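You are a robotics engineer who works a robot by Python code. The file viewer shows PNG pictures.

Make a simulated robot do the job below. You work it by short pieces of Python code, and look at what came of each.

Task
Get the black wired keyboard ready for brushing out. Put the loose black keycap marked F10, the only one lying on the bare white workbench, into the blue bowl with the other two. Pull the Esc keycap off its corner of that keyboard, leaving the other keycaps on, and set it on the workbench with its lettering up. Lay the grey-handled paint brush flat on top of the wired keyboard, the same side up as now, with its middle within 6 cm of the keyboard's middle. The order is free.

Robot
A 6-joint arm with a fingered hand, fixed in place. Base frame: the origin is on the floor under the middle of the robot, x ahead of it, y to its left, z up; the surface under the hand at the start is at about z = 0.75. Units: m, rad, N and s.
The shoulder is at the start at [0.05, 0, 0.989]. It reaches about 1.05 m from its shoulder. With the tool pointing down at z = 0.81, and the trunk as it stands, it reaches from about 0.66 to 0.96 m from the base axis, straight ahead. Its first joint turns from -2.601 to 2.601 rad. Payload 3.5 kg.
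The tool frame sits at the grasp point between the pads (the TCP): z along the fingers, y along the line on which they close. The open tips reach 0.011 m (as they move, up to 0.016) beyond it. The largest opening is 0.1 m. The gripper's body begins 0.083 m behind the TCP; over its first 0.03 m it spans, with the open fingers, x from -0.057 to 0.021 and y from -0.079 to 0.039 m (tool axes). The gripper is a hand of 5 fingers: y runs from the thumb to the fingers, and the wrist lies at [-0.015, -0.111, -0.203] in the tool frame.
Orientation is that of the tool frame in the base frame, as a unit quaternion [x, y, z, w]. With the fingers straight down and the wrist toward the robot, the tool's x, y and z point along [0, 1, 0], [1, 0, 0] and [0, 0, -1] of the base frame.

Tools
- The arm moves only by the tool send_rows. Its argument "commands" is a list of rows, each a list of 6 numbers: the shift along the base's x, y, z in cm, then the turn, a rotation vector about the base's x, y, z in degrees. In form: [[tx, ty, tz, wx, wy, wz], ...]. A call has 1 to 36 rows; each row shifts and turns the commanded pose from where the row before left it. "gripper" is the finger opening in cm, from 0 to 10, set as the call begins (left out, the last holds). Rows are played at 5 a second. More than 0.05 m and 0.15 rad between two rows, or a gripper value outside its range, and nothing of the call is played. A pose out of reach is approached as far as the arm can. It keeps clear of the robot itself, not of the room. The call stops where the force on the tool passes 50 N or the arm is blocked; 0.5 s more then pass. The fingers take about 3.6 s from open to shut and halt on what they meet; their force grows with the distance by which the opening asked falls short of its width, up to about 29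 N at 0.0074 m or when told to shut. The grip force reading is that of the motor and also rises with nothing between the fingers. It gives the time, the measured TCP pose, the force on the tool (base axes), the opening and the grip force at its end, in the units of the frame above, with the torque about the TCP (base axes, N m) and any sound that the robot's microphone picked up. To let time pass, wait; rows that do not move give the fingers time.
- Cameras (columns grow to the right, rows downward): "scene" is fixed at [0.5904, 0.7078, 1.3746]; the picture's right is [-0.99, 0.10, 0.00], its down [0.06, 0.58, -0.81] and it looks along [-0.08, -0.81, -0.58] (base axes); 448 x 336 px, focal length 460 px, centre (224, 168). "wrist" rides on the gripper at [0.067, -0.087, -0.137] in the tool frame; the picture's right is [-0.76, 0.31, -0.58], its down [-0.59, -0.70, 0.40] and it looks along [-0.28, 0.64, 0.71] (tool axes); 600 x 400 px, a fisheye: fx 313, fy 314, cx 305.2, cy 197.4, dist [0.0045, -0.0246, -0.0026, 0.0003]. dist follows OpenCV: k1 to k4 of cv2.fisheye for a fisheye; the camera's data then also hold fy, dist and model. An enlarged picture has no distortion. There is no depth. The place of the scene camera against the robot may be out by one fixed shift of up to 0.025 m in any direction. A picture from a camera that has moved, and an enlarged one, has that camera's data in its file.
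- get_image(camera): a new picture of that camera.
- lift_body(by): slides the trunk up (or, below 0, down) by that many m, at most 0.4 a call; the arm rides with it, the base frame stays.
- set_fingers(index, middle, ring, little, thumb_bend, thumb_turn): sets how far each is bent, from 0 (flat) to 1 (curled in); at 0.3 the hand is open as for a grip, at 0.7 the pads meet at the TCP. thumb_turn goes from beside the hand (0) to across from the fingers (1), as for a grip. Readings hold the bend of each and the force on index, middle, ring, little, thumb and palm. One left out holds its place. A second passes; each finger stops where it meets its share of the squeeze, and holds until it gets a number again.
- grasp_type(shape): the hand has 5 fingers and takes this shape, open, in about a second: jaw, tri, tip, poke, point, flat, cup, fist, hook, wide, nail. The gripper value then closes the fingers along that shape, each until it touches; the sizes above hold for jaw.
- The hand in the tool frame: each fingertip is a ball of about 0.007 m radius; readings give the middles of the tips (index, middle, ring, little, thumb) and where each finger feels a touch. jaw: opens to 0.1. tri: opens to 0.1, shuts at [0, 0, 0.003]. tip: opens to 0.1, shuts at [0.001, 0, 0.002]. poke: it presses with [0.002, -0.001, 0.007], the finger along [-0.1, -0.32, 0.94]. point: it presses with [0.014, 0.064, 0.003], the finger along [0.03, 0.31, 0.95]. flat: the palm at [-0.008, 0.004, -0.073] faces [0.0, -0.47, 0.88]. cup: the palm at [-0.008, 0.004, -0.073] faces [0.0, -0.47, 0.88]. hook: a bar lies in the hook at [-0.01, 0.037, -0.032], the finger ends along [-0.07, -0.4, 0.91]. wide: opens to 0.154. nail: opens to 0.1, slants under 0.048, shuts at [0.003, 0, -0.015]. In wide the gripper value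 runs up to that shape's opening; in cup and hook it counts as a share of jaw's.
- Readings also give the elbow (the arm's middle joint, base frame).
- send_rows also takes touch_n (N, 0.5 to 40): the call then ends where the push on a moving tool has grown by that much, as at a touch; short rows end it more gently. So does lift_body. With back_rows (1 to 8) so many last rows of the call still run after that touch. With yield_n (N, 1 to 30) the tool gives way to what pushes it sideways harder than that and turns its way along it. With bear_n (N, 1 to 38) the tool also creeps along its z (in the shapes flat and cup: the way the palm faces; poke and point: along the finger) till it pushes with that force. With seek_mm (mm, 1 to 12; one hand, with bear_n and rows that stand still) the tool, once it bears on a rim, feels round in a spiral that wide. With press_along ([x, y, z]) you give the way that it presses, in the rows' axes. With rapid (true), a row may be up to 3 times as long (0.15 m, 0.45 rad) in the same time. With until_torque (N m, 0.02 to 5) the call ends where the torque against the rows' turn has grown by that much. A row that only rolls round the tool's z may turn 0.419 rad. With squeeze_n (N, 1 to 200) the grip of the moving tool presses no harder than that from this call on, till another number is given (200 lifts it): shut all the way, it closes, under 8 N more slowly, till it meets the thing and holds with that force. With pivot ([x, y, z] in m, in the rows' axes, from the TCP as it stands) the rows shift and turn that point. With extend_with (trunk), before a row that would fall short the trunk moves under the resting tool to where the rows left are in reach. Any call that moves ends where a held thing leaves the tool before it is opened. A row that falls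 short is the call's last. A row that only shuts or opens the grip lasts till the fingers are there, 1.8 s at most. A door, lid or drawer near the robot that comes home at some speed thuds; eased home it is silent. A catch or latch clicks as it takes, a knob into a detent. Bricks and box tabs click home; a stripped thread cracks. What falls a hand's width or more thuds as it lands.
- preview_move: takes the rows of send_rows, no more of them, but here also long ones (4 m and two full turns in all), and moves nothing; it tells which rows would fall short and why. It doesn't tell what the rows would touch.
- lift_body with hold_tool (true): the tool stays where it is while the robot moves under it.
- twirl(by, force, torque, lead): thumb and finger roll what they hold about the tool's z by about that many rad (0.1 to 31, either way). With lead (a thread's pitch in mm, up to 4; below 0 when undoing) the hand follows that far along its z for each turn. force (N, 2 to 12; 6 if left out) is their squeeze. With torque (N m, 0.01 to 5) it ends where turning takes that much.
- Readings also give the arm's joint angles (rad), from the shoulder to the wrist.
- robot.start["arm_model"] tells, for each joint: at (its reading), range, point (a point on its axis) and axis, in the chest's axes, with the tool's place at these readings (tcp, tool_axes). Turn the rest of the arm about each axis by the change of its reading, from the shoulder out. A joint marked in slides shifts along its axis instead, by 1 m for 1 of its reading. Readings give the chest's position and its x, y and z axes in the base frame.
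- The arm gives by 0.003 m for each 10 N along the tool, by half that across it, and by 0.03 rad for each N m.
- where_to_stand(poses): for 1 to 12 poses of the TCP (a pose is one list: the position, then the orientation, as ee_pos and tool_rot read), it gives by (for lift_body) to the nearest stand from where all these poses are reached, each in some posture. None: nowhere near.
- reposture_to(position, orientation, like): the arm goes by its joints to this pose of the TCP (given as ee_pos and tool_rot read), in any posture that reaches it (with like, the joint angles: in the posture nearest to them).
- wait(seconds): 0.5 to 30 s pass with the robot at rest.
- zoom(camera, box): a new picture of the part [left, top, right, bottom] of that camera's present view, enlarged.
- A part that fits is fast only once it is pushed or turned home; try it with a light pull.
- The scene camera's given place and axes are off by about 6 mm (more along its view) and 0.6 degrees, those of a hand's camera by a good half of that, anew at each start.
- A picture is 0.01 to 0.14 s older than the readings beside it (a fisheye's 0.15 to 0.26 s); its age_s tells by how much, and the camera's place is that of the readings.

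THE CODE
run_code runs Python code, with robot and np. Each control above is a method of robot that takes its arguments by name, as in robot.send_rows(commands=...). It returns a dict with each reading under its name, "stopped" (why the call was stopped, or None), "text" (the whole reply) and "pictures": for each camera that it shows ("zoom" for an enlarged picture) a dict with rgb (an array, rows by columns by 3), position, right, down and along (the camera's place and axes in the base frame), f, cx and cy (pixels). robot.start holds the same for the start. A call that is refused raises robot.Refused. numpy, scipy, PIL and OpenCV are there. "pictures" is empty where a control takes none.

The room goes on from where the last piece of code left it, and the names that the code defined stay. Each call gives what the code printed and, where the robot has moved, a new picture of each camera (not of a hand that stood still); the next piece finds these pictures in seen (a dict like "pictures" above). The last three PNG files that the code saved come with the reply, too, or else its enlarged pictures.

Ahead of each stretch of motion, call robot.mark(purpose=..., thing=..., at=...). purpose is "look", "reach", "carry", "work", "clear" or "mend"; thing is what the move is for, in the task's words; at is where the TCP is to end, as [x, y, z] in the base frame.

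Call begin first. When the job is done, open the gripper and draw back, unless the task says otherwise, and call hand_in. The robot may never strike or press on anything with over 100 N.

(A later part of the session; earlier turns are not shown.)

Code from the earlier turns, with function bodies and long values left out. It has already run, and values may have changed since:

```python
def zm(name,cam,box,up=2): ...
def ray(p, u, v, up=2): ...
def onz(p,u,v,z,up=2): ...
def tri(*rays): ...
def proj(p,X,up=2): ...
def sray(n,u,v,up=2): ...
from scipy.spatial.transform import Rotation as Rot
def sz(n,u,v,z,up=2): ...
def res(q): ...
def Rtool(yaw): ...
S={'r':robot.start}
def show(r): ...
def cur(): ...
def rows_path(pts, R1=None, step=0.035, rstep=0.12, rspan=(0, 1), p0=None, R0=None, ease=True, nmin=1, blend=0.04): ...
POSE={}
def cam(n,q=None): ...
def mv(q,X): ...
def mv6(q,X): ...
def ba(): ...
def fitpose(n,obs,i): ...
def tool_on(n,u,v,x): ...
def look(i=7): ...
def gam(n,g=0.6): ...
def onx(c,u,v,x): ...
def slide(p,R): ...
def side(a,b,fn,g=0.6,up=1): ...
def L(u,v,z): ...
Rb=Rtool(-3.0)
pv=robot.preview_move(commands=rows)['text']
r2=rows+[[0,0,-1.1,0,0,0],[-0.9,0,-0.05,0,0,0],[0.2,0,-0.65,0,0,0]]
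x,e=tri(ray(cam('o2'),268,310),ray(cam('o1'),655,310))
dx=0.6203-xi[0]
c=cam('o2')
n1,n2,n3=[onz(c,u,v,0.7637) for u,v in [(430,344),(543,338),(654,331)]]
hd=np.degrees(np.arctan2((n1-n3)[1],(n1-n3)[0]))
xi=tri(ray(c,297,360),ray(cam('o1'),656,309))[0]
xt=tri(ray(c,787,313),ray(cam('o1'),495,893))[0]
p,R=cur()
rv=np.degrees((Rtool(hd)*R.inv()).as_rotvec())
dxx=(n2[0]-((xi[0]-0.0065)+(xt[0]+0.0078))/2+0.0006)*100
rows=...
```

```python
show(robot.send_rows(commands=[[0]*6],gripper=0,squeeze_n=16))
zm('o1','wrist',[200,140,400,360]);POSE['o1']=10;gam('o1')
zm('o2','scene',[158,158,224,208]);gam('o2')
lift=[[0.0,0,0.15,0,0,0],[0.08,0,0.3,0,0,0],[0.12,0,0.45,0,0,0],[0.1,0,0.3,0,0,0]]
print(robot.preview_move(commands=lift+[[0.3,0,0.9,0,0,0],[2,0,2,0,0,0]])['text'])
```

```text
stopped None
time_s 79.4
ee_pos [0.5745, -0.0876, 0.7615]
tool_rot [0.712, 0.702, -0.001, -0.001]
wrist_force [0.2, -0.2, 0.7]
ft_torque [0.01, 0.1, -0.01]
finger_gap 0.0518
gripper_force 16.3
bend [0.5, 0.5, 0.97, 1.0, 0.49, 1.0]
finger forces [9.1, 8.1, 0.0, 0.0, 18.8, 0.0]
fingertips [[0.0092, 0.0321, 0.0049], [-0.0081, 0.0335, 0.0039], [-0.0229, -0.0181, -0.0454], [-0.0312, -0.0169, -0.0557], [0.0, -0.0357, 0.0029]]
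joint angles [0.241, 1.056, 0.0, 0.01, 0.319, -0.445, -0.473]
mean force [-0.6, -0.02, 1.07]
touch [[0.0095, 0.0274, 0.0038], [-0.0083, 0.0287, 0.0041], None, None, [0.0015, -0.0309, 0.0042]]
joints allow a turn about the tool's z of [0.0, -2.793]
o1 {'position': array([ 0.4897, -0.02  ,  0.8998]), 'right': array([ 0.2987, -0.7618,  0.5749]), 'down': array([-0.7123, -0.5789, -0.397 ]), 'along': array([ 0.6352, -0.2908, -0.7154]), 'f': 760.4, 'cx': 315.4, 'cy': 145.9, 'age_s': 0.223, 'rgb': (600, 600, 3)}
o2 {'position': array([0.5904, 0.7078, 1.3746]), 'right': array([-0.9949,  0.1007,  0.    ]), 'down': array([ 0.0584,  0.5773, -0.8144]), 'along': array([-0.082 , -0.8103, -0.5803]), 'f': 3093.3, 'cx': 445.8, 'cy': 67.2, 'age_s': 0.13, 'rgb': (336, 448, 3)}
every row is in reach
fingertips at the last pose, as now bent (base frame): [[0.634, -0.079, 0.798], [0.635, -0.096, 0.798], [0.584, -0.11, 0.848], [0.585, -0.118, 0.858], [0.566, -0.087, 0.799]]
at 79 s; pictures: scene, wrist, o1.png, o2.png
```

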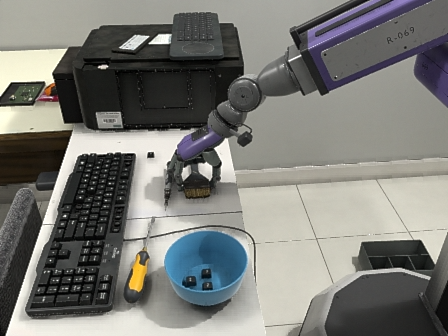

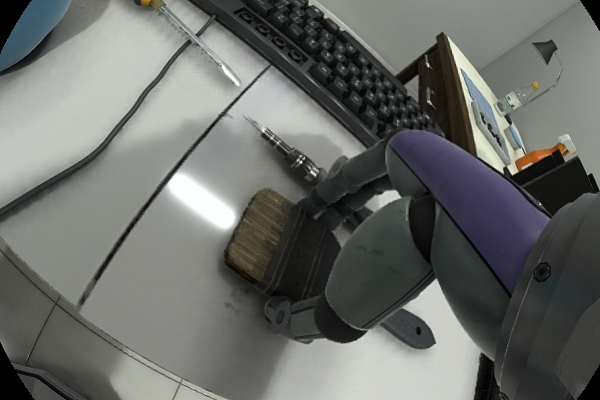

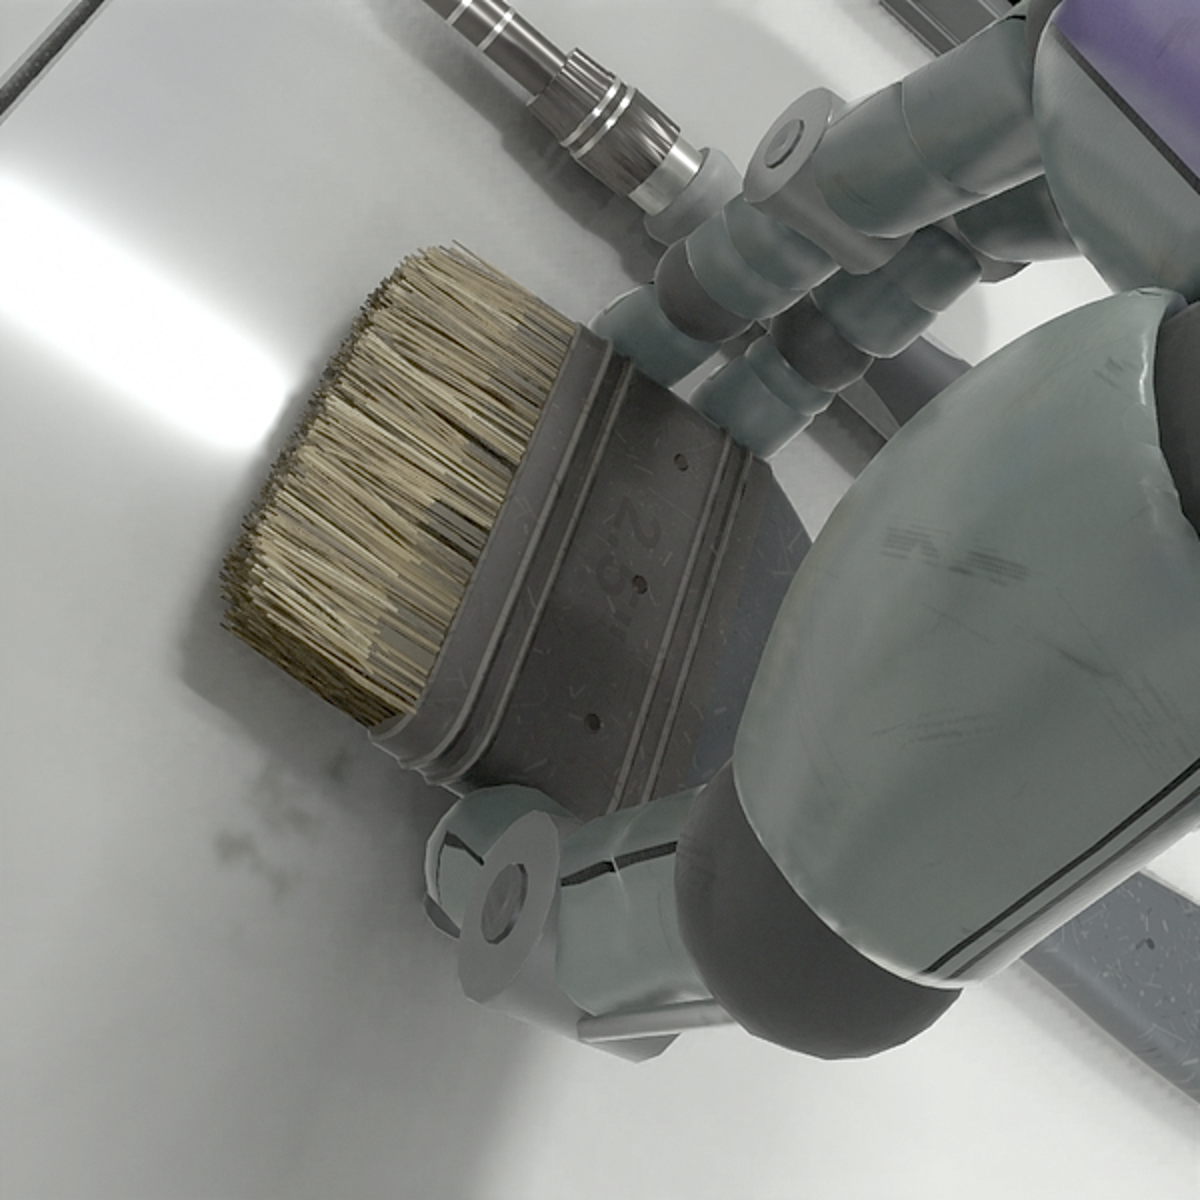

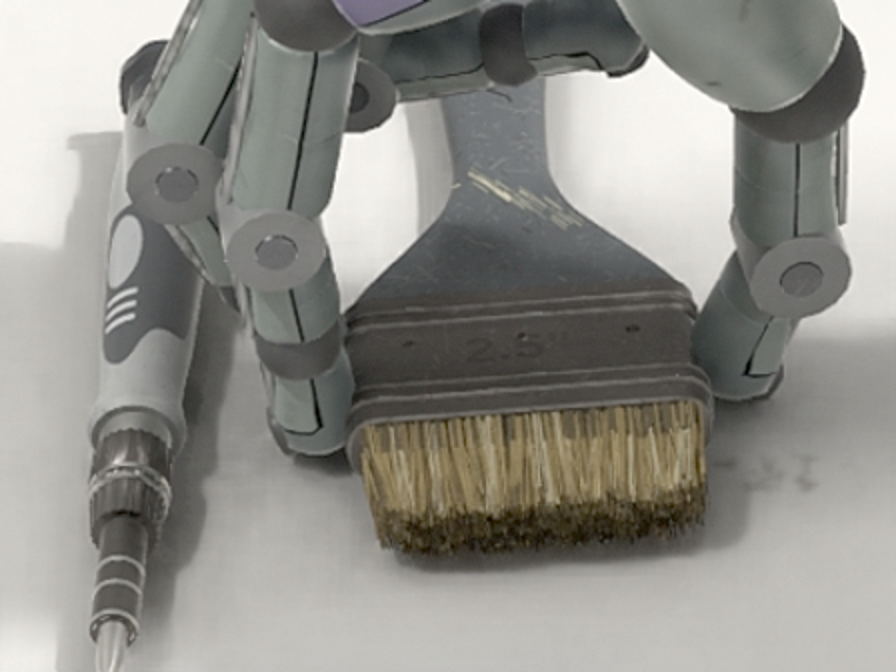

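```python
robot.mark(purpose='carry',thing='grey-handled paint brush',at=[0.792,0.025,0.788])
PG,RG=cur()
zm('l0','wrist',[200,160,450,380]);POSE['l0']=10
zm('l00','scene',[155,135,235,210])
show(robot.send_rows(commands=lift))
zm('l1','wrist',[200,160,450,380]);POSE['l1']=10
zm('l2','scene',[155,135,235,210])
side('l0','l1','cmp1.png');side('l00','l2','cmp2.png',up=2)
zm('kb','scene',[15,145,155,320]);gam('kb')
```

```text
l0 {'position': array([ 0.4897, -0.02  ,  0.8998]), 'right': array([ 0.2987, -0.7618,  0.5749]), 'down': array([-0.7123, -0.5789, -0.397 ]), 'along': array([ 0.6352, -0.2908, -0.7154]), 'f': 614.6, 'cx': 245.3, 'cy': 116.6, 'age_s': 0.223, 'rgb': (600, 600, 3)}
l00 {'position': array([0.5904, 0.7078, 1.3746]), 'right': array([-0.9949,  0.1007,  0.    ]), 'down': array([ 0.0584,  0.5773, -0.8144]), 'along': array([-0.082 , -0.8103, -0.5803]), 'f': 2062.2, 'cx': 353.9, 'cy': 147.8, 'age_s': 0.13, 'rgb': (336, 448, 3)}
stopped None
time_s 80.6
ee_pos [0.5796, -0.0876, 0.7728]
tool_rot [0.712, 0.702, 0.0, 0.0]
wrist_force [-0.4, 1.5, -0.4]
ft_torque [0.04, 0.01, 0.0]
finger_gap 0.0515
gripper_force 16.4
bend [0.5, 0.49, 1.0, 1.0, 0.49, 1.0]
finger forces [9.3, 8.3, 0.1, 0.0, 17.4, 0.0]
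fingertips [[0.0092, 0.0321, 0.0049], [-0.0091, 0.0321, 0.0032], [-0.0234, -0.0186, -0.0532], [-0.0316, -0.0161, -0.0634], [0.0, -0.0346, 0.0032]]
joint angles [0.237, 1.079, 0.0, 0.007, 0.304, -0.464, -0.452]
touch [[0.009, 0.0279, 0.0041], [-0.0087, 0.0282, 0.004], None, None, [0.0003, -0.031, 0.0026]]
joints allow a turn about the tool's z of [0.0, -2.793]
l1 {'position': array([ 0.495 , -0.0192,  0.911 ]), 'right': array([ 0.2949, -0.7624,  0.576 ]), 'down': array([-0.7131, -0.5769, -0.3985]), 'along': array([ 0.636 , -0.2932, -0.7137]), 'f': 614.6, 'cx': 245.3, 'cy': 116.6, 'age_s': 0.211, 'rgb': (600, 600, 3)}
l2 {'position': array([0.5904, 0.7078, 1.3746]), 'right': array([-0.9949,  0.1007,  0.    ]), 'down': array([ 0.0584,  0.5773, -0.8144]), 'along': array([-0.082 , -0.8103, -0.5803]), 'f': 2062.2, 'cx': 353.9, 'cy': 147.8, 'age_s': 0.117, 'rgb': (336, 448, 3)}
kb {'position': array([0.5904, 0.7078, 1.3746]), 'right': array([-0.9949,  0.1007,  0.    ]), 'down': array([ 0.0584,  0.5773, -0.8144]), 'along': array([-0.082 , -0.8103, -0.5803]), 'f': 883.8, 'cx': 430.1, 'cy': 44.2, 'age_s': 0.117, 'rgb': (336, 448, 3)}
at 81 s; pictures: scene, wrist, cmp1.png, cmp2.png, kb.png
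```

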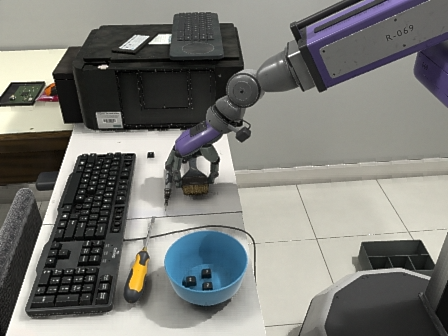

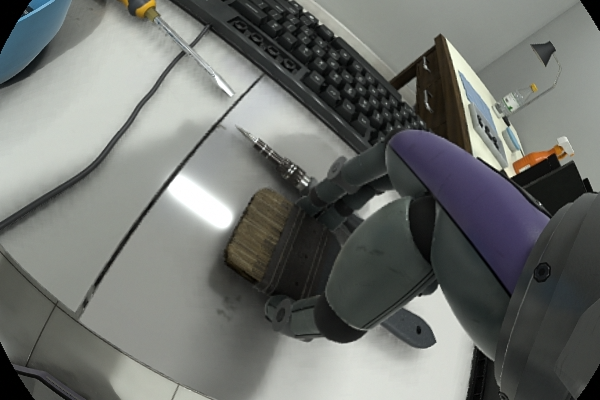

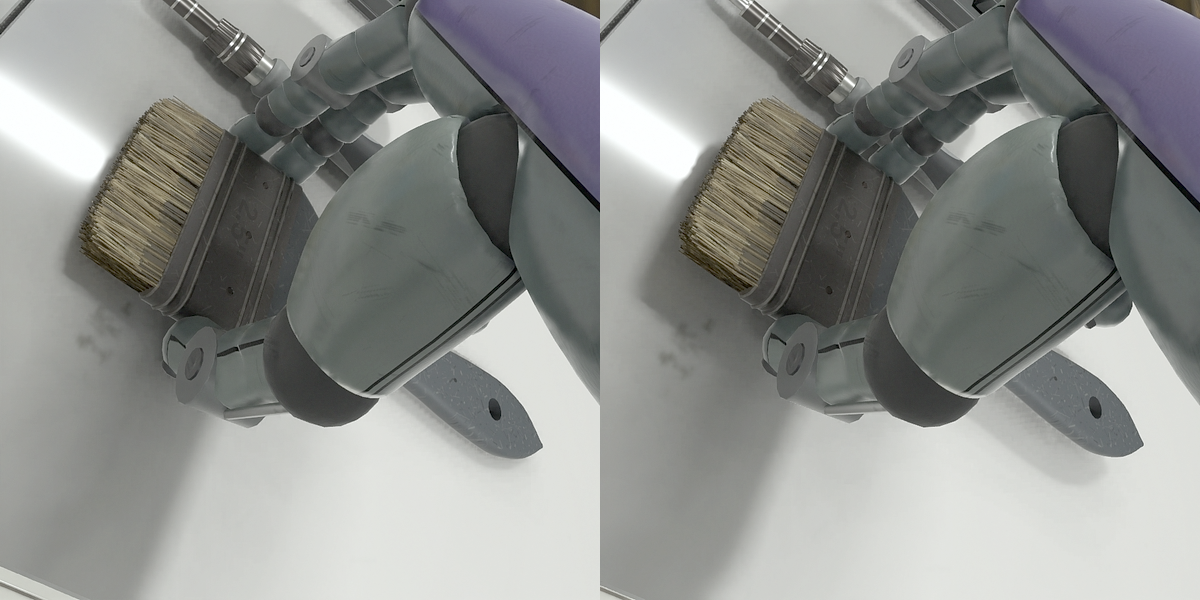

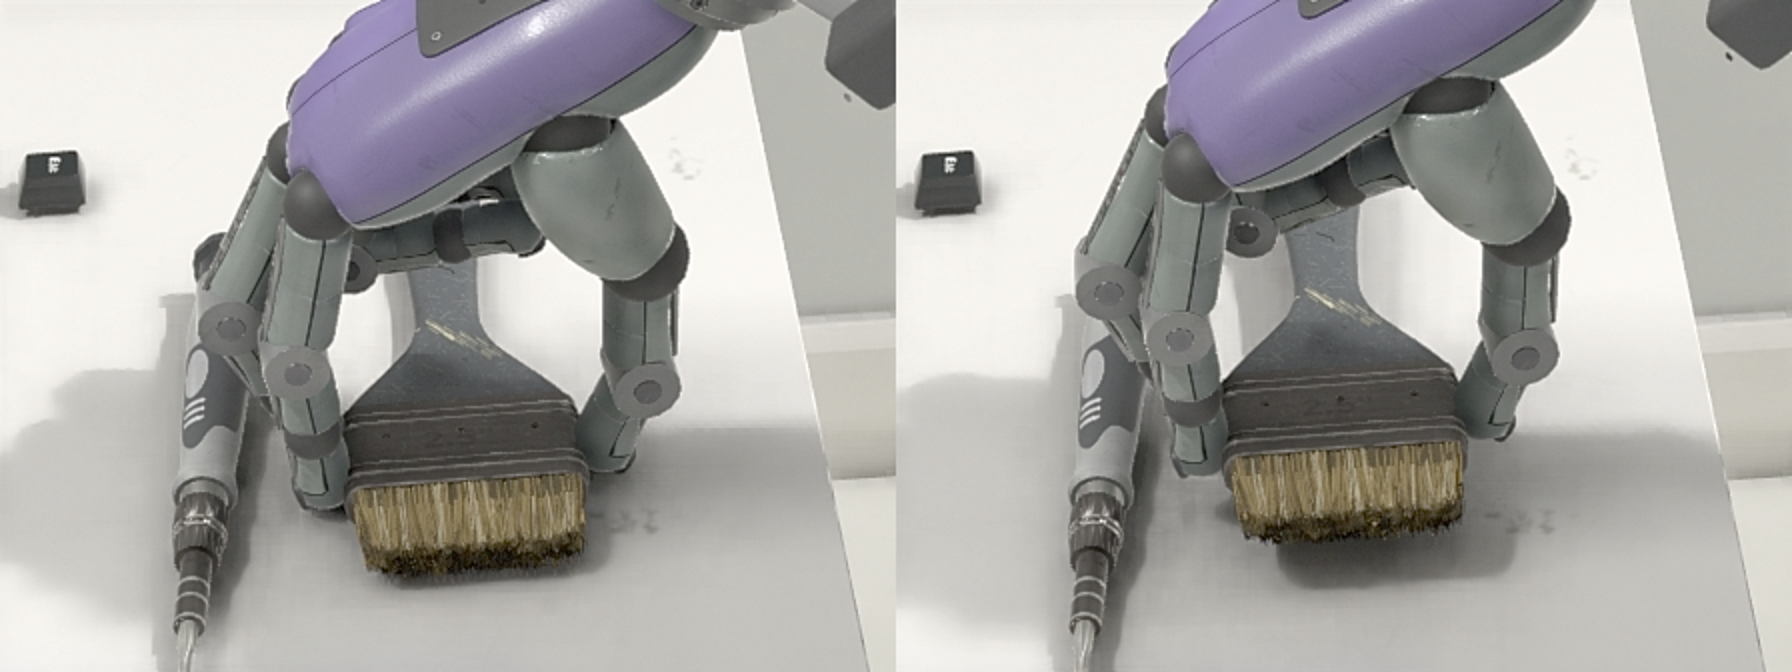

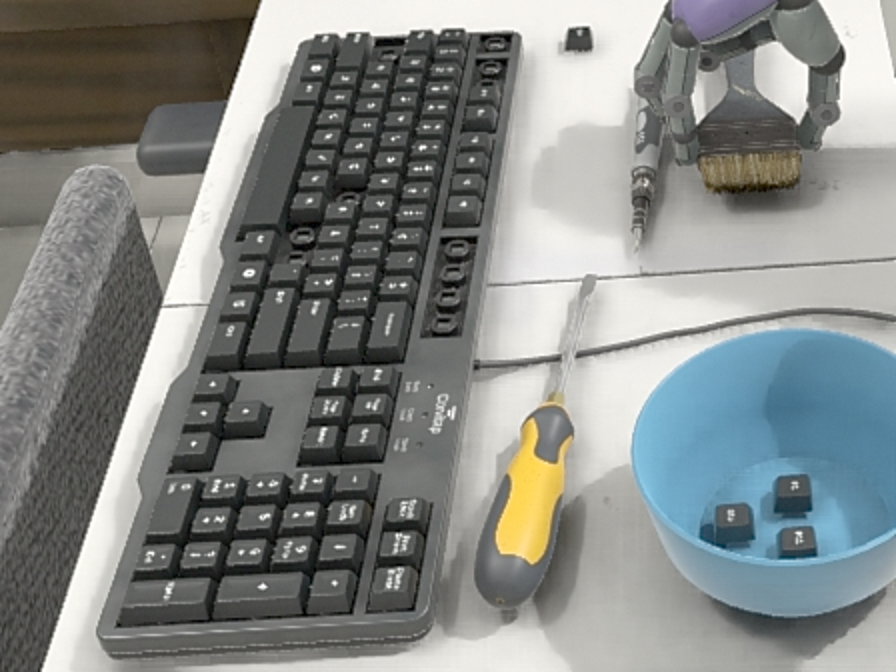

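```python
c=cam('kb');KC=np.array([onz(c,u,v,0.765) for u,v in [(300,36),(523,31),(433,628),(96,640)]]);print(KC,KC.mean(0))
p,R=cur()
R1=Rot.from_rotvec([0,0,np.radians(-3)])*R
robot.mark(purpose='carry',thing='grey-handled paint brush',at=[0.797,0.03,0.788])
rows=rows_path([[p[0]+0.016,p[1],0.80],[0.66,-0.045,0.825],[0.797,0.03,0.825],[0.797,0.03,0.7965]],R1,step=0.025,blend=0.03,rspan=(0.1,0.9))
pv=robot.preview_move(commands=rows)['text'];print(len(rows),pv)
if pv.startswith('every'):
    show(robot.send_rows(commands=rows))
    zm('p1','wrist',[160,140,400,380]);POSE['p1']=11;gam('p1')
    zm('p2','scene',[45,185,125,245]);gam('p2')
    zm('p3','wrist',[200,160,450,380]);POSE['p3']=11
    side('l1','p3','cmp1.png')
```

```text
[[ 0.8451 -0.2296  0.765 ]
 [ 0.709  -0.2198  0.765 ]
 [ 0.7241  0.2264  0.765 ]
 [ 0.8606  0.2174  0.765 ]] [ 0.7847 -0.0014  0.765 ]
16 every row is in reach
fingertips at the last pose, as now bent (base frame): [[0.829, 0.037, 0.793], [0.829, 0.019, 0.793], [0.776, 0.009, 0.851], [0.777, 0.0, 0.86], [0.762, 0.033, 0.794]]
stopped None
time_s 84.3
ee_pos [0.7976, 0.0308, 0.7952]
tool_rot [0.731, 0.682, 0.0, 0.0]
wrist_force [0.0, 0.3, -0.8]
ft_torque [0.0, 0.0, 0.0]
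finger_gap 0.0515
gripper_force 16.6
bend [0.5, 0.49, 1.0, 1.0, 0.49, 1.0]
finger forces [9.3, 8.2, 0.0, 0.0, 17.6, 0.0]
fingertips [[0.0092, 0.0321, 0.0049], [-0.0091, 0.0321, 0.0032], [-0.0234, -0.0186, -0.0532], [-0.0316, -0.0161, -0.0634], [0.0, -0.0346, 0.0032]]
joint angles [-0.037, 1.253, 0.0, 0.188, -0.11, -0.613, 0.175]
touch [[0.0086, 0.0277, 0.0034], [-0.0091, 0.0277, 0.0039], None, None, [0.0006, -0.0312, 0.0033]]
joints allow a turn about the tool's z of [1.92, -1.745]
p1 {'position': array([0.7144, 0.1044, 0.9332]), 'right': array([ 0.2542, -0.7763,  0.5769]), 'down': array([-0.7417, -0.5392, -0.3988]), 'along': array([ 0.6207, -0.3265, -0.7129]), 'f': 641.6, 'cx': 371.1, 'cy': 131.1, 'age_s': 0.206, 'rgb': (600, 600, 3)}
p2 {'position': array([0.5904, 0.7078, 1.3746]), 'right': array([-0.9949,  0.1007,  0.    ]), 'down': array([ 0.0584,  0.5773, -0.8144]), 'along': array([-0.082 , -0.8103, -0.5803]), 'f': 2577.8, 'cx': 1002.4, 'cy': -95.2, 'age_s': 0.113, 'rgb': (336, 448, 3)}
p3 {'position': array([0.7144, 0.1044, 0.9332]), 'right': array([ 0.2542, -0.7763,  0.5769]), 'down': array([-0.7417, -0.5392, -0.3988]), 'along': array([ 0.6207, -0.3265, -0.7129]), 'f': 614.6, 'cx': 245.3, 'cy': 116.6, 'age_s': 0.206, 'rgb': (600, 600, 3)}
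at 84 s; pictures: scene, wrist, p2.png, p3.png, cmp1.png
```

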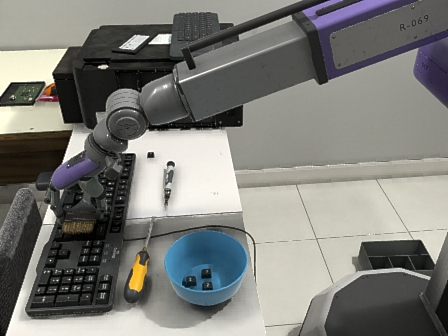

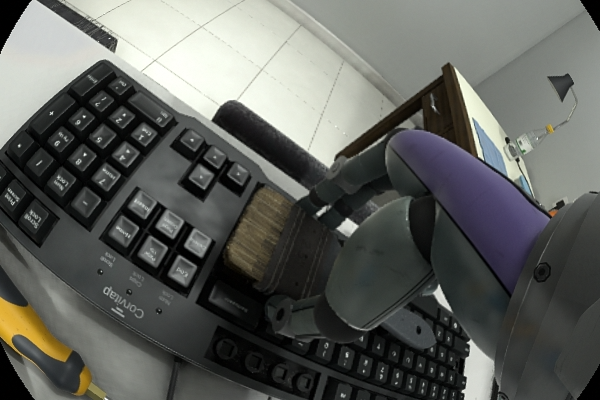

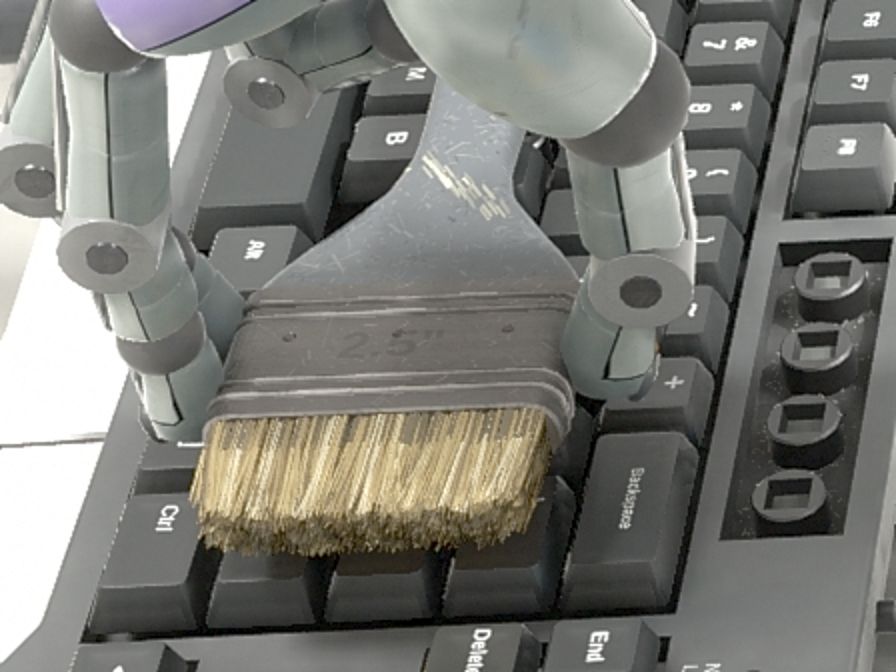

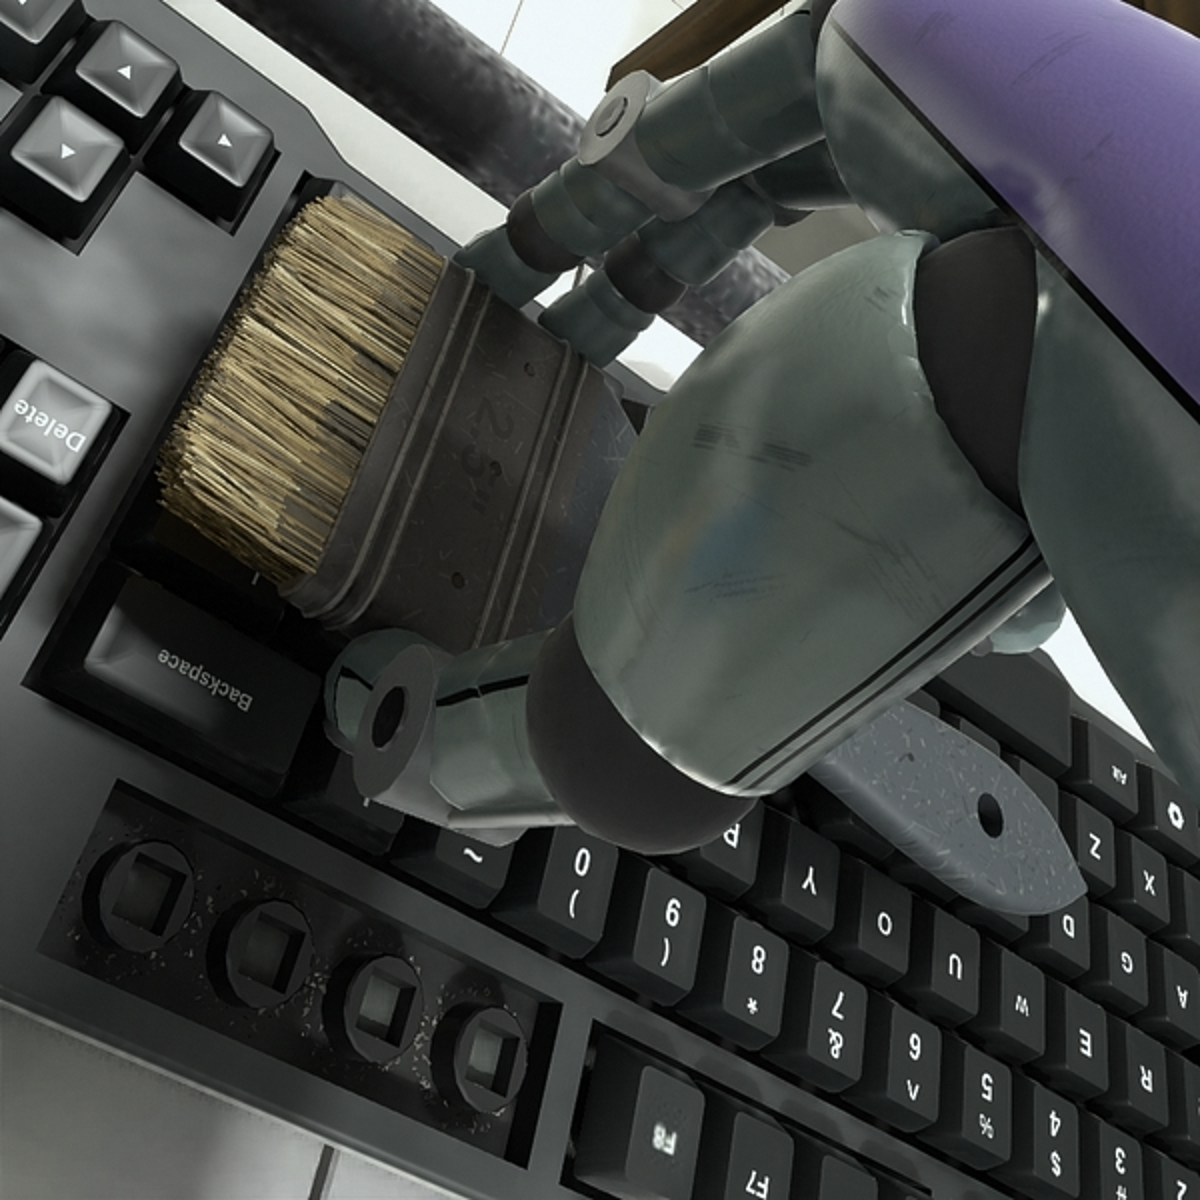

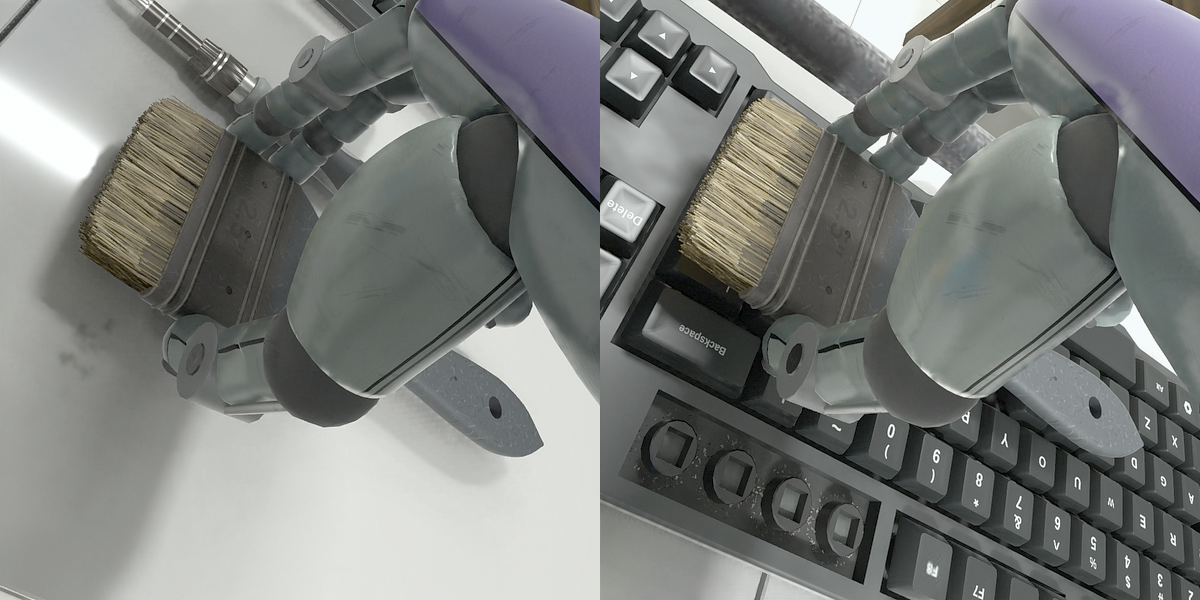

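```python
e=fitpose('p3',{'8':(757,961),'9':(672,913),'F8':(663,1137),'O':(884,924),'5':(987,1086),'4':(1055,1123),'X':(1149,883)},11)
T={}
for k,(a,b) in {'n1':((290,336),(530,369)),'n3':((508,328),(458,580)),'bs':((631,499),(205,679)),'8':((699,108),(757,961)),'F8':((846,147),(663,1137)),'deck':((676,613),(22,683)),'deck2':((720,540),(118,778))}.items():
    T[k],r=tri(ray(cam('p2'),*a),ray(cam('p3'),*b));print(k,T[k],r[0])
print('bs from first view',tri(ray(cam('p2'),631,499),ray(cam('w2'),681,324)))
print('gap',(T['n1'][2]+T['n3'][2])/2-0.0146-T['bs'][2])
```

```text
[ 0.0015 -0.0014  0.001   0.0007 -0.      0.0005] [ 0.783  -0.7498 -0.5031 -0.7127  1.0303  1.1096  0.0853 -0.2662 -0.5393
  0.4495 -0.9123  0.1181 -0.042  -0.1417  0.7636 -0.7135  0.4842  0.35
 -0.0045  0.2594]
n1 [0.8145 0.0289 0.7979] [ 0.0004 -0.0002  0.0005]
n3 [0.7789 0.0298 0.7967] [ 0.0005 -0.0001  0.0003]
bs [0.7596 0.0503 0.7747] [ 0.0002 -0.      0.0001]
8 [ 0.7583 -0.054   0.7751] [-0.0001  0.     -0.    ]
F8 [ 0.7309 -0.0396  0.775 ] [ 0.0002  0.0001 -0.    ]
deck [0.7514 0.0704 0.767 ] [0.0003 0.     0.0001]
deck2 [0.7459 0.0535 0.7669] [0.0003 0.     0.0001]
bs from first view (array([0.7604, 0.0487, 0.7734]), [array([ 0.0006, -0.    ,  0.0002]), array([-0.0006,  0.    , -0.0002])])
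gap 0.008075375669264084
at 84 s; pictures: none, as the robot has not moved
```

```python
robot.mark(purpose='carry',thing='grey-handled paint brush',at=[0.797,0.03,0.789])
show(robot.send_rows(commands=[[0,0,-0.3,0,0,0],[0,0,-0.25,0,0,0],[0,0,-0.14,0,0,0],[0,0,-0.06,0,0,0]]))
if S['r']['stopped'] is None and 'heard' not in S['r']:
    robot.mark(purpose='clear',thing='grey-handled paint brush',at=[0.797,0.03,0.789])
    show(robot.send_rows(commands=[[0]*6],gripper=6.8))
zm('p2','scene',[45,185,125,245]);gam('p2')
zm('p3','wrist',[200,160,450,380]);POSE['p3']=11;gam('p3')
```

```text
stopped None
time_s 85.2
ee_pos [0.7972, 0.0293, 0.7899]
tool_rot [0.731, 0.682, 0.0, 0.0]
wrist_force [0.0, -0.4, -1.0]
ft_torque [0.04, 0.0, -0.04]
finger_gap 0.0515
gripper_force 15.9
bend [0.5, 0.49, 1.0, 1.0, 0.49, 1.0]
finger forces [9.2, 8.2, 0.0, 0.0, 17.5, 0.1]
fingertips [[0.0092, 0.0321, 0.0049], [-0.0091, 0.0321, 0.0032], [-0.0234, -0.0186, -0.0532], [-0.0316, -0.0161, -0.0634], [0.0, -0.0346, 0.0032]]
joint angles [-0.033, 1.246, 0.0, 0.19, -0.108, -0.604, 0.171]
touch [[0.0093, 0.028, 0.0041], [-0.0089, 0.0283, 0.0039], None, None, [0.0004, -0.0312, 0.0034]]
joints allow a turn about the tool's z of [1.92, -1.745]
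stopped None
time_s 86.9
ee_pos [0.7973, 0.0294, 0.7902]
tool_rot [0.731, 0.682, 0.0, 0.0]
wrist_force [0.3, -1.2, 0.6]
ft_torque [0.02, -0.02, 0.0]
finger_gap 0.0688
gripper_force 0.1
bend [0.42, 0.43, 0.94, 0.97, 0.43, 0.99]
finger forces [0.0, 0.1, 0.0, 0.0, 0.1, 0.1]
fingertips [[0.0084, 0.0407, 0.0041], [-0.0082, 0.0406, 0.0041], [-0.0238, -0.0177, -0.0423], [-0.0332, -0.0168, -0.0501], [-0.0002, -0.0416, 0.0032]]
joint angles [-0.035, 1.246, 0.0, 0.19, -0.108, -0.604, 0.171]
mean force [0.06, -0.07, -0.15]
joints allow a turn about the tool's z of [1.92, -1.745]
p2 {'position': array([0.5904, 0.7078, 1.3746]), 'right': array([-0.9949,  0.1007,  0.    ]), 'down': array([ 0.0584,  0.5773, -0.8144]), 'along': array([-0.082 , -0.8103, -0.5803]), 'f': 2577.8, 'cx': 1002.4, 'cy': -95.2, 'age_s': 0.104, 'rgb': (336, 448, 3)}
p3 {'position': array([0.7157, 0.1025, 0.9275]), 'right': array([ 0.2535, -0.7749,  0.5791]), 'down': array([-0.7428, -0.5394, -0.3966]), 'along': array([ 0.6197, -0.3296, -0.7123]), 'f': 614.6, 'cx': 245.3, 'cy': 116.6, 'age_s': 0.198, 'rgb': (600, 600, 3)}
at 87 s; pictures: scene, wrist, p2.png, p3.png
```

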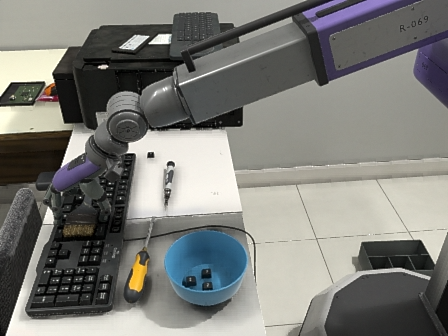

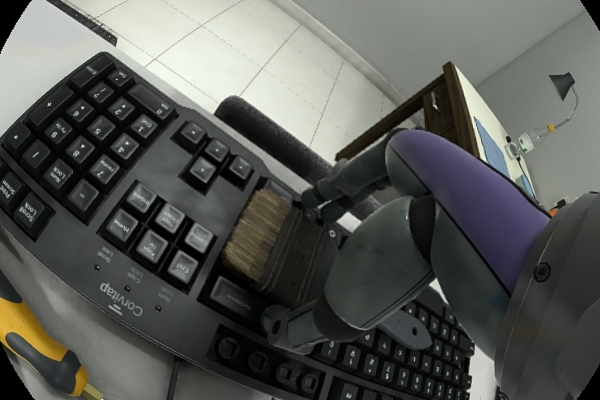

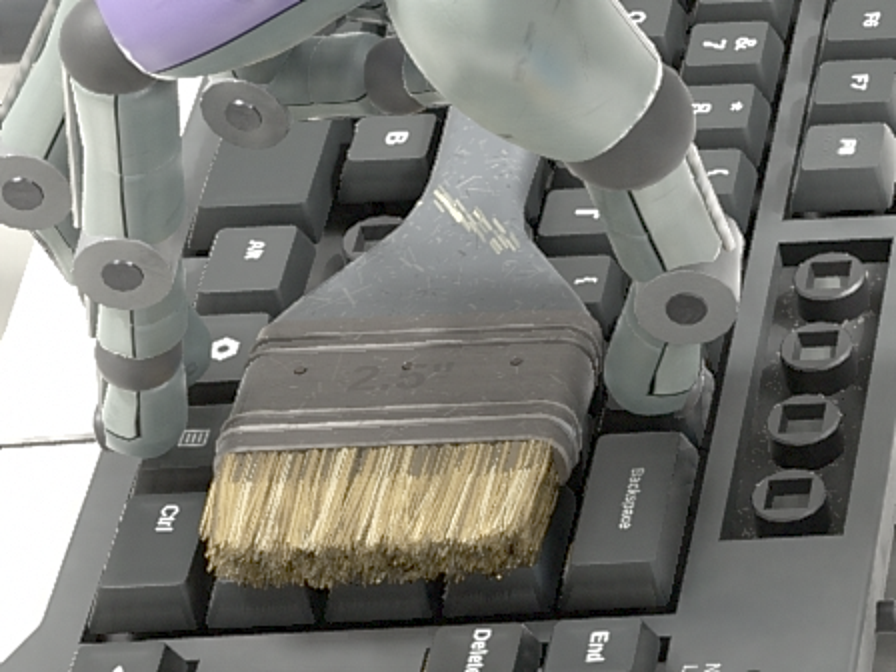

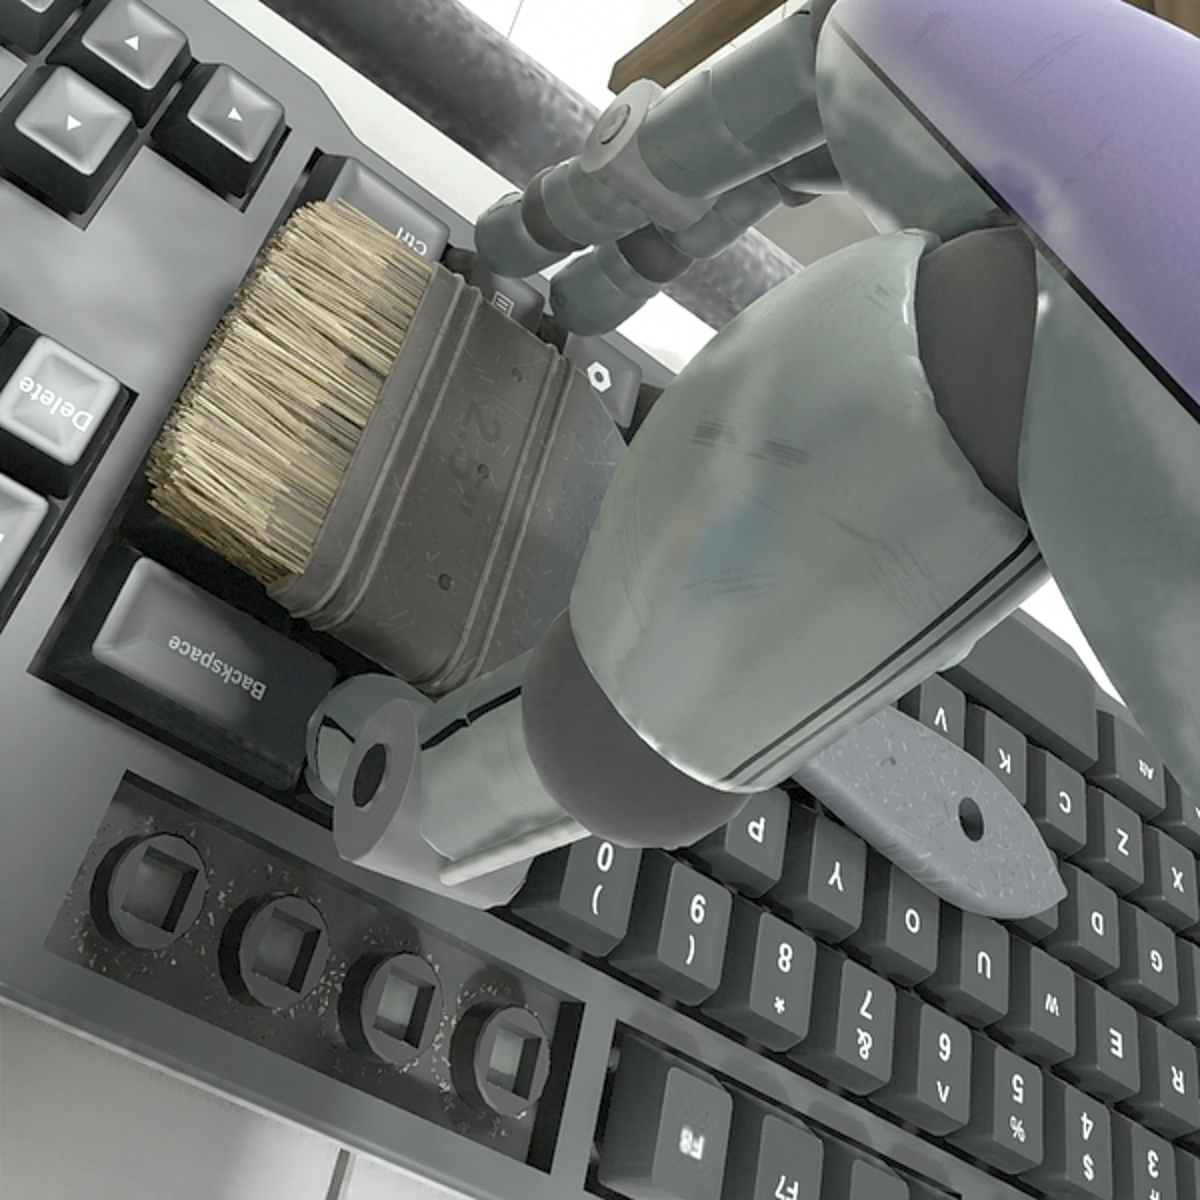

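```python
p,R=cur()
robot.mark(purpose='clear',thing='grey-handled paint brush',at=[0.76,0.03,0.93])
rows=rows_path([[p[0],p[1],0.86],[0.76,0.03,0.93]],None,step=0.03)
show(robot.send_rows(commands=rows,gripper=10))
zm('q1','scene',[15,140,260,325]);gam('q1',0.7)
zm('q2','wrist',[60,130,380,400]);POSE['q2']=11;gam('q2',0.7)
zm('q3','scene',[55,143,175,243]);gam('q3',0.7)
```

```text
stopped None
time_s 88.8
ee_pos [0.7595, 0.0299, 0.9293]
tool_rot [0.731, 0.682, 0.001, 0.001]
wrist_force [0.2, 0.5, 0.7]
ft_torque [0.02, 0.01, -0.05]
finger_gap 0.1
gripper_force 0.1
bend [0.3, 0.3, 0.94, 0.96, 0.28, 0.98]
finger forces [0.1, 0.0, 0.0, 0.1, 0.0, 0.0]
fingertips [[0.0091, 0.0553, -0.0006], [-0.008, 0.0572, 0.0043], [-0.0237, -0.0165, -0.0404], [-0.0329, -0.0167, -0.0493], [-0.0003, -0.0583, 0.0038]]
joint angles [-0.037, 1.445, 0.0, 0.122, -0.087, -0.801, 0.145]
joints allow a turn about the tool's z of [2.269, -2.618]
q1 {'position': array([0.5904, 0.7078, 1.3746]), 'right': array([-0.9949,  0.1007,  0.    ]), 'down': array([ 0.0584,  0.5773, -0.8144]), 'along': array([-0.082 , -0.8103, -0.5803]), 'f': 836.0, 'cx': 381.1, 'cy': 50.9, 'age_s': 0.127, 'rgb': (336, 448, 3)}
q2 {'position': array([0.678 , 0.103 , 1.0658]), 'right': array([ 0.2527, -0.7758,  0.5781]), 'down': array([-0.741 , -0.5393, -0.4   ]), 'along': array([ 0.6222, -0.3272, -0.7112]), 'f': 372.3, 'cx': 493.0, 'cy': 149.4, 'age_s': 0.22, 'rgb': (600, 600, 3)}
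q3 {'position': array([0.5904, 0.7078, 1.3746]), 'right': array([-0.9949,  0.1007,  0.    ]), 'down': array([ 0.0584,  0.5773, -0.8144]), 'along': array([-0.082 , -0.8103, -0.5803]), 'f': 1546.7, 'cx': 590.2, 'cy': 84.0, 'age_s': 0.127, 'rgb': (336, 448, 3)}
at 89 s; pictures: scene, wrist, q1.png, q2.png, q3.png
```

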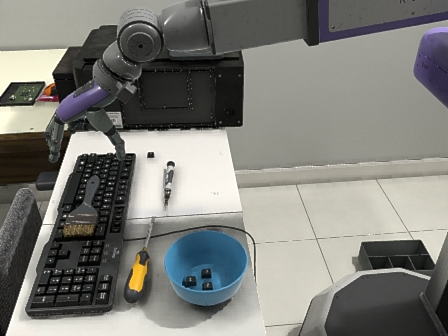

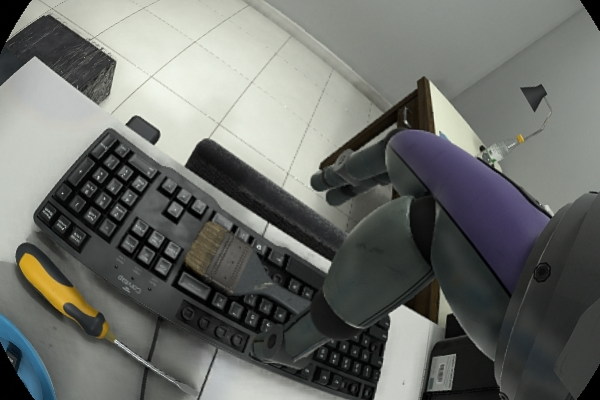

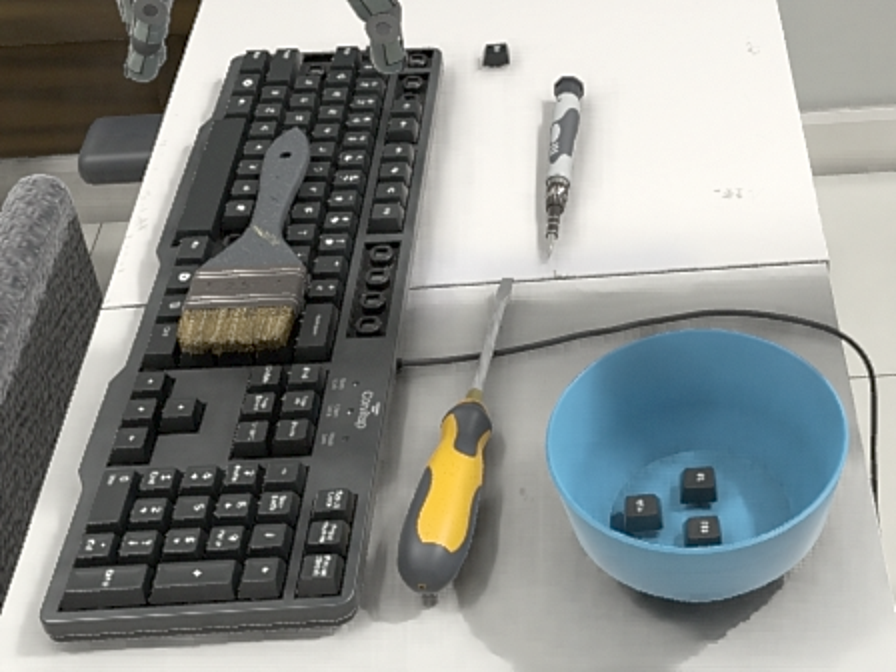

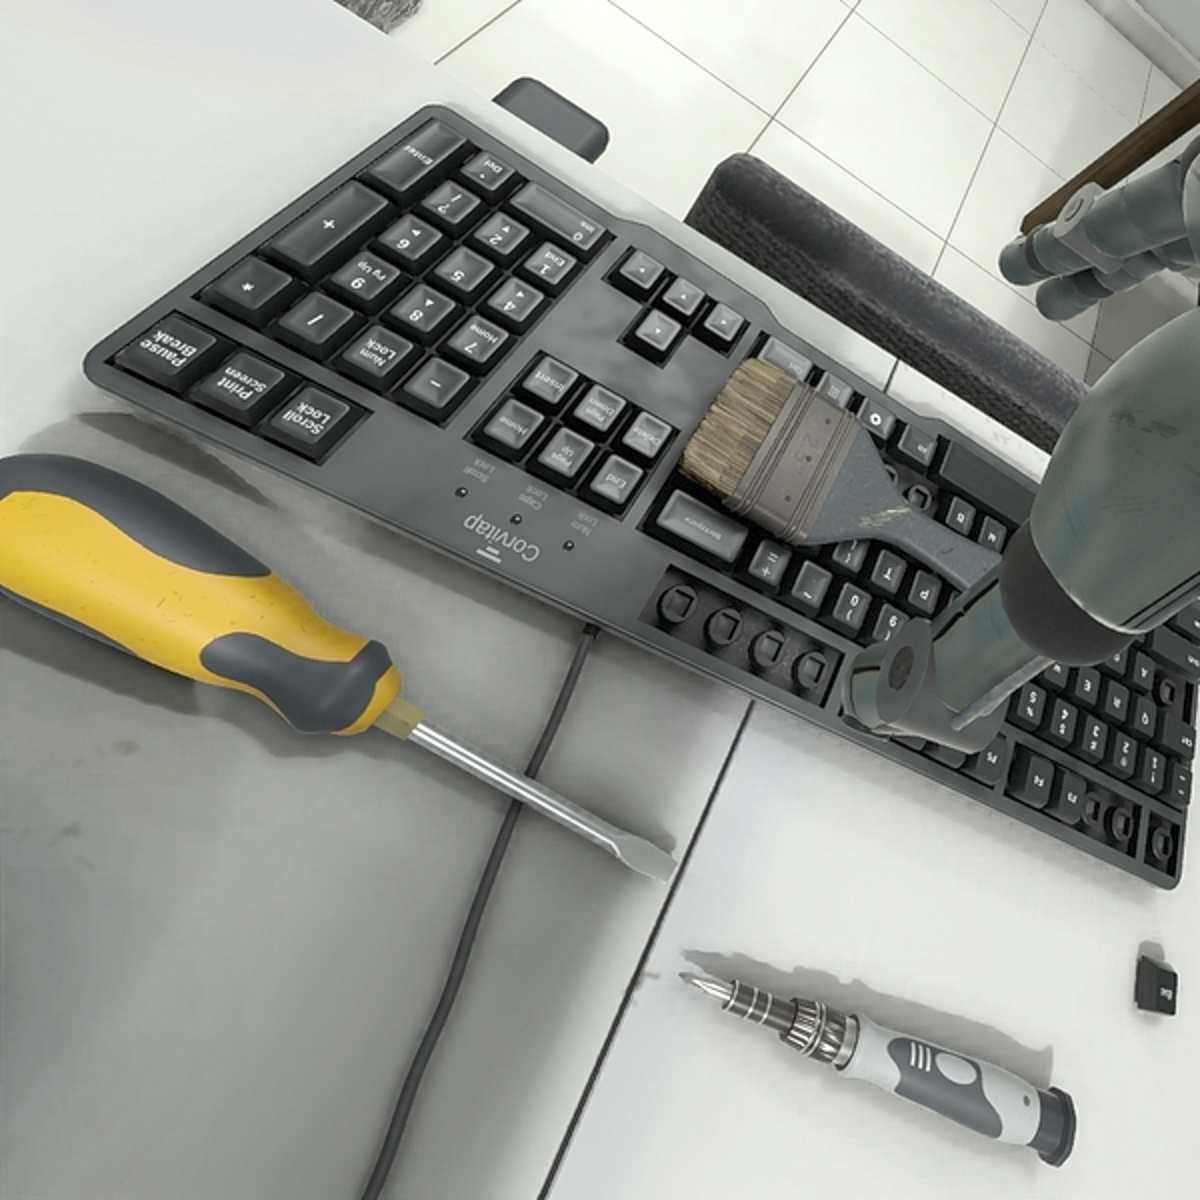

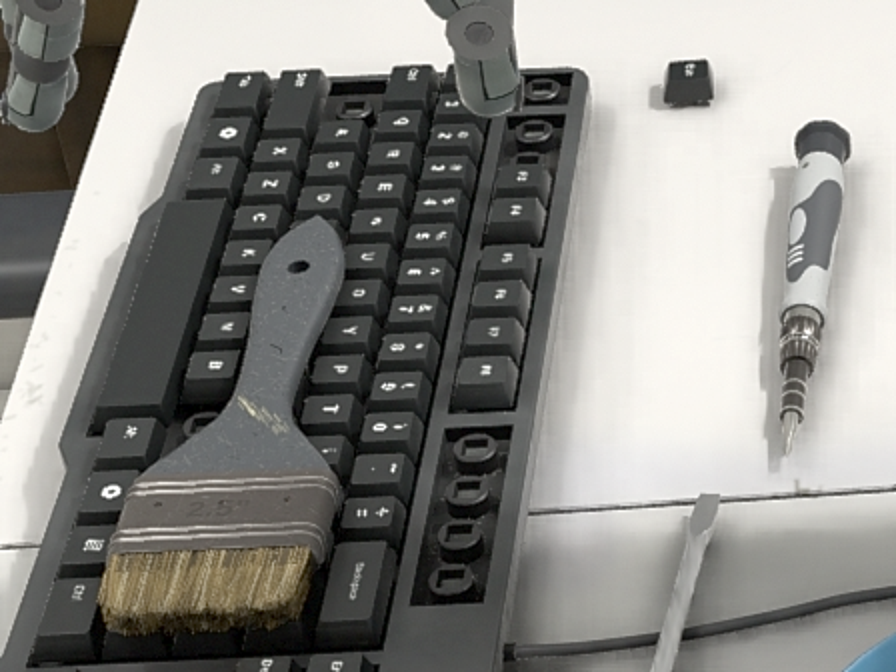

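```python
c=cam('q3');a=onz(c,318,215,0.782);b=onz(c,203,618,0.783);m=(a+b)/2
c=cam('q1');K=np.array([onz(c,u,v,0.766) for u,v in [(232,54),(443,48),(358,610),(38,622)]]).mean(0)
print(a,b,m,K,np.linalg.norm((m-K)[:2]))
```

```text
[ 0.7883 -0.1167  0.782 ] [0.7967 0.0697 0.783 ] [ 0.7925 -0.0235  0.7825] [ 0.7846 -0.0001  0.766 ] 0.02474430960134428
at 89 s; pictures: none, as the robot has not moved
```

Request:
hand_in()

```text
Handed in.
```

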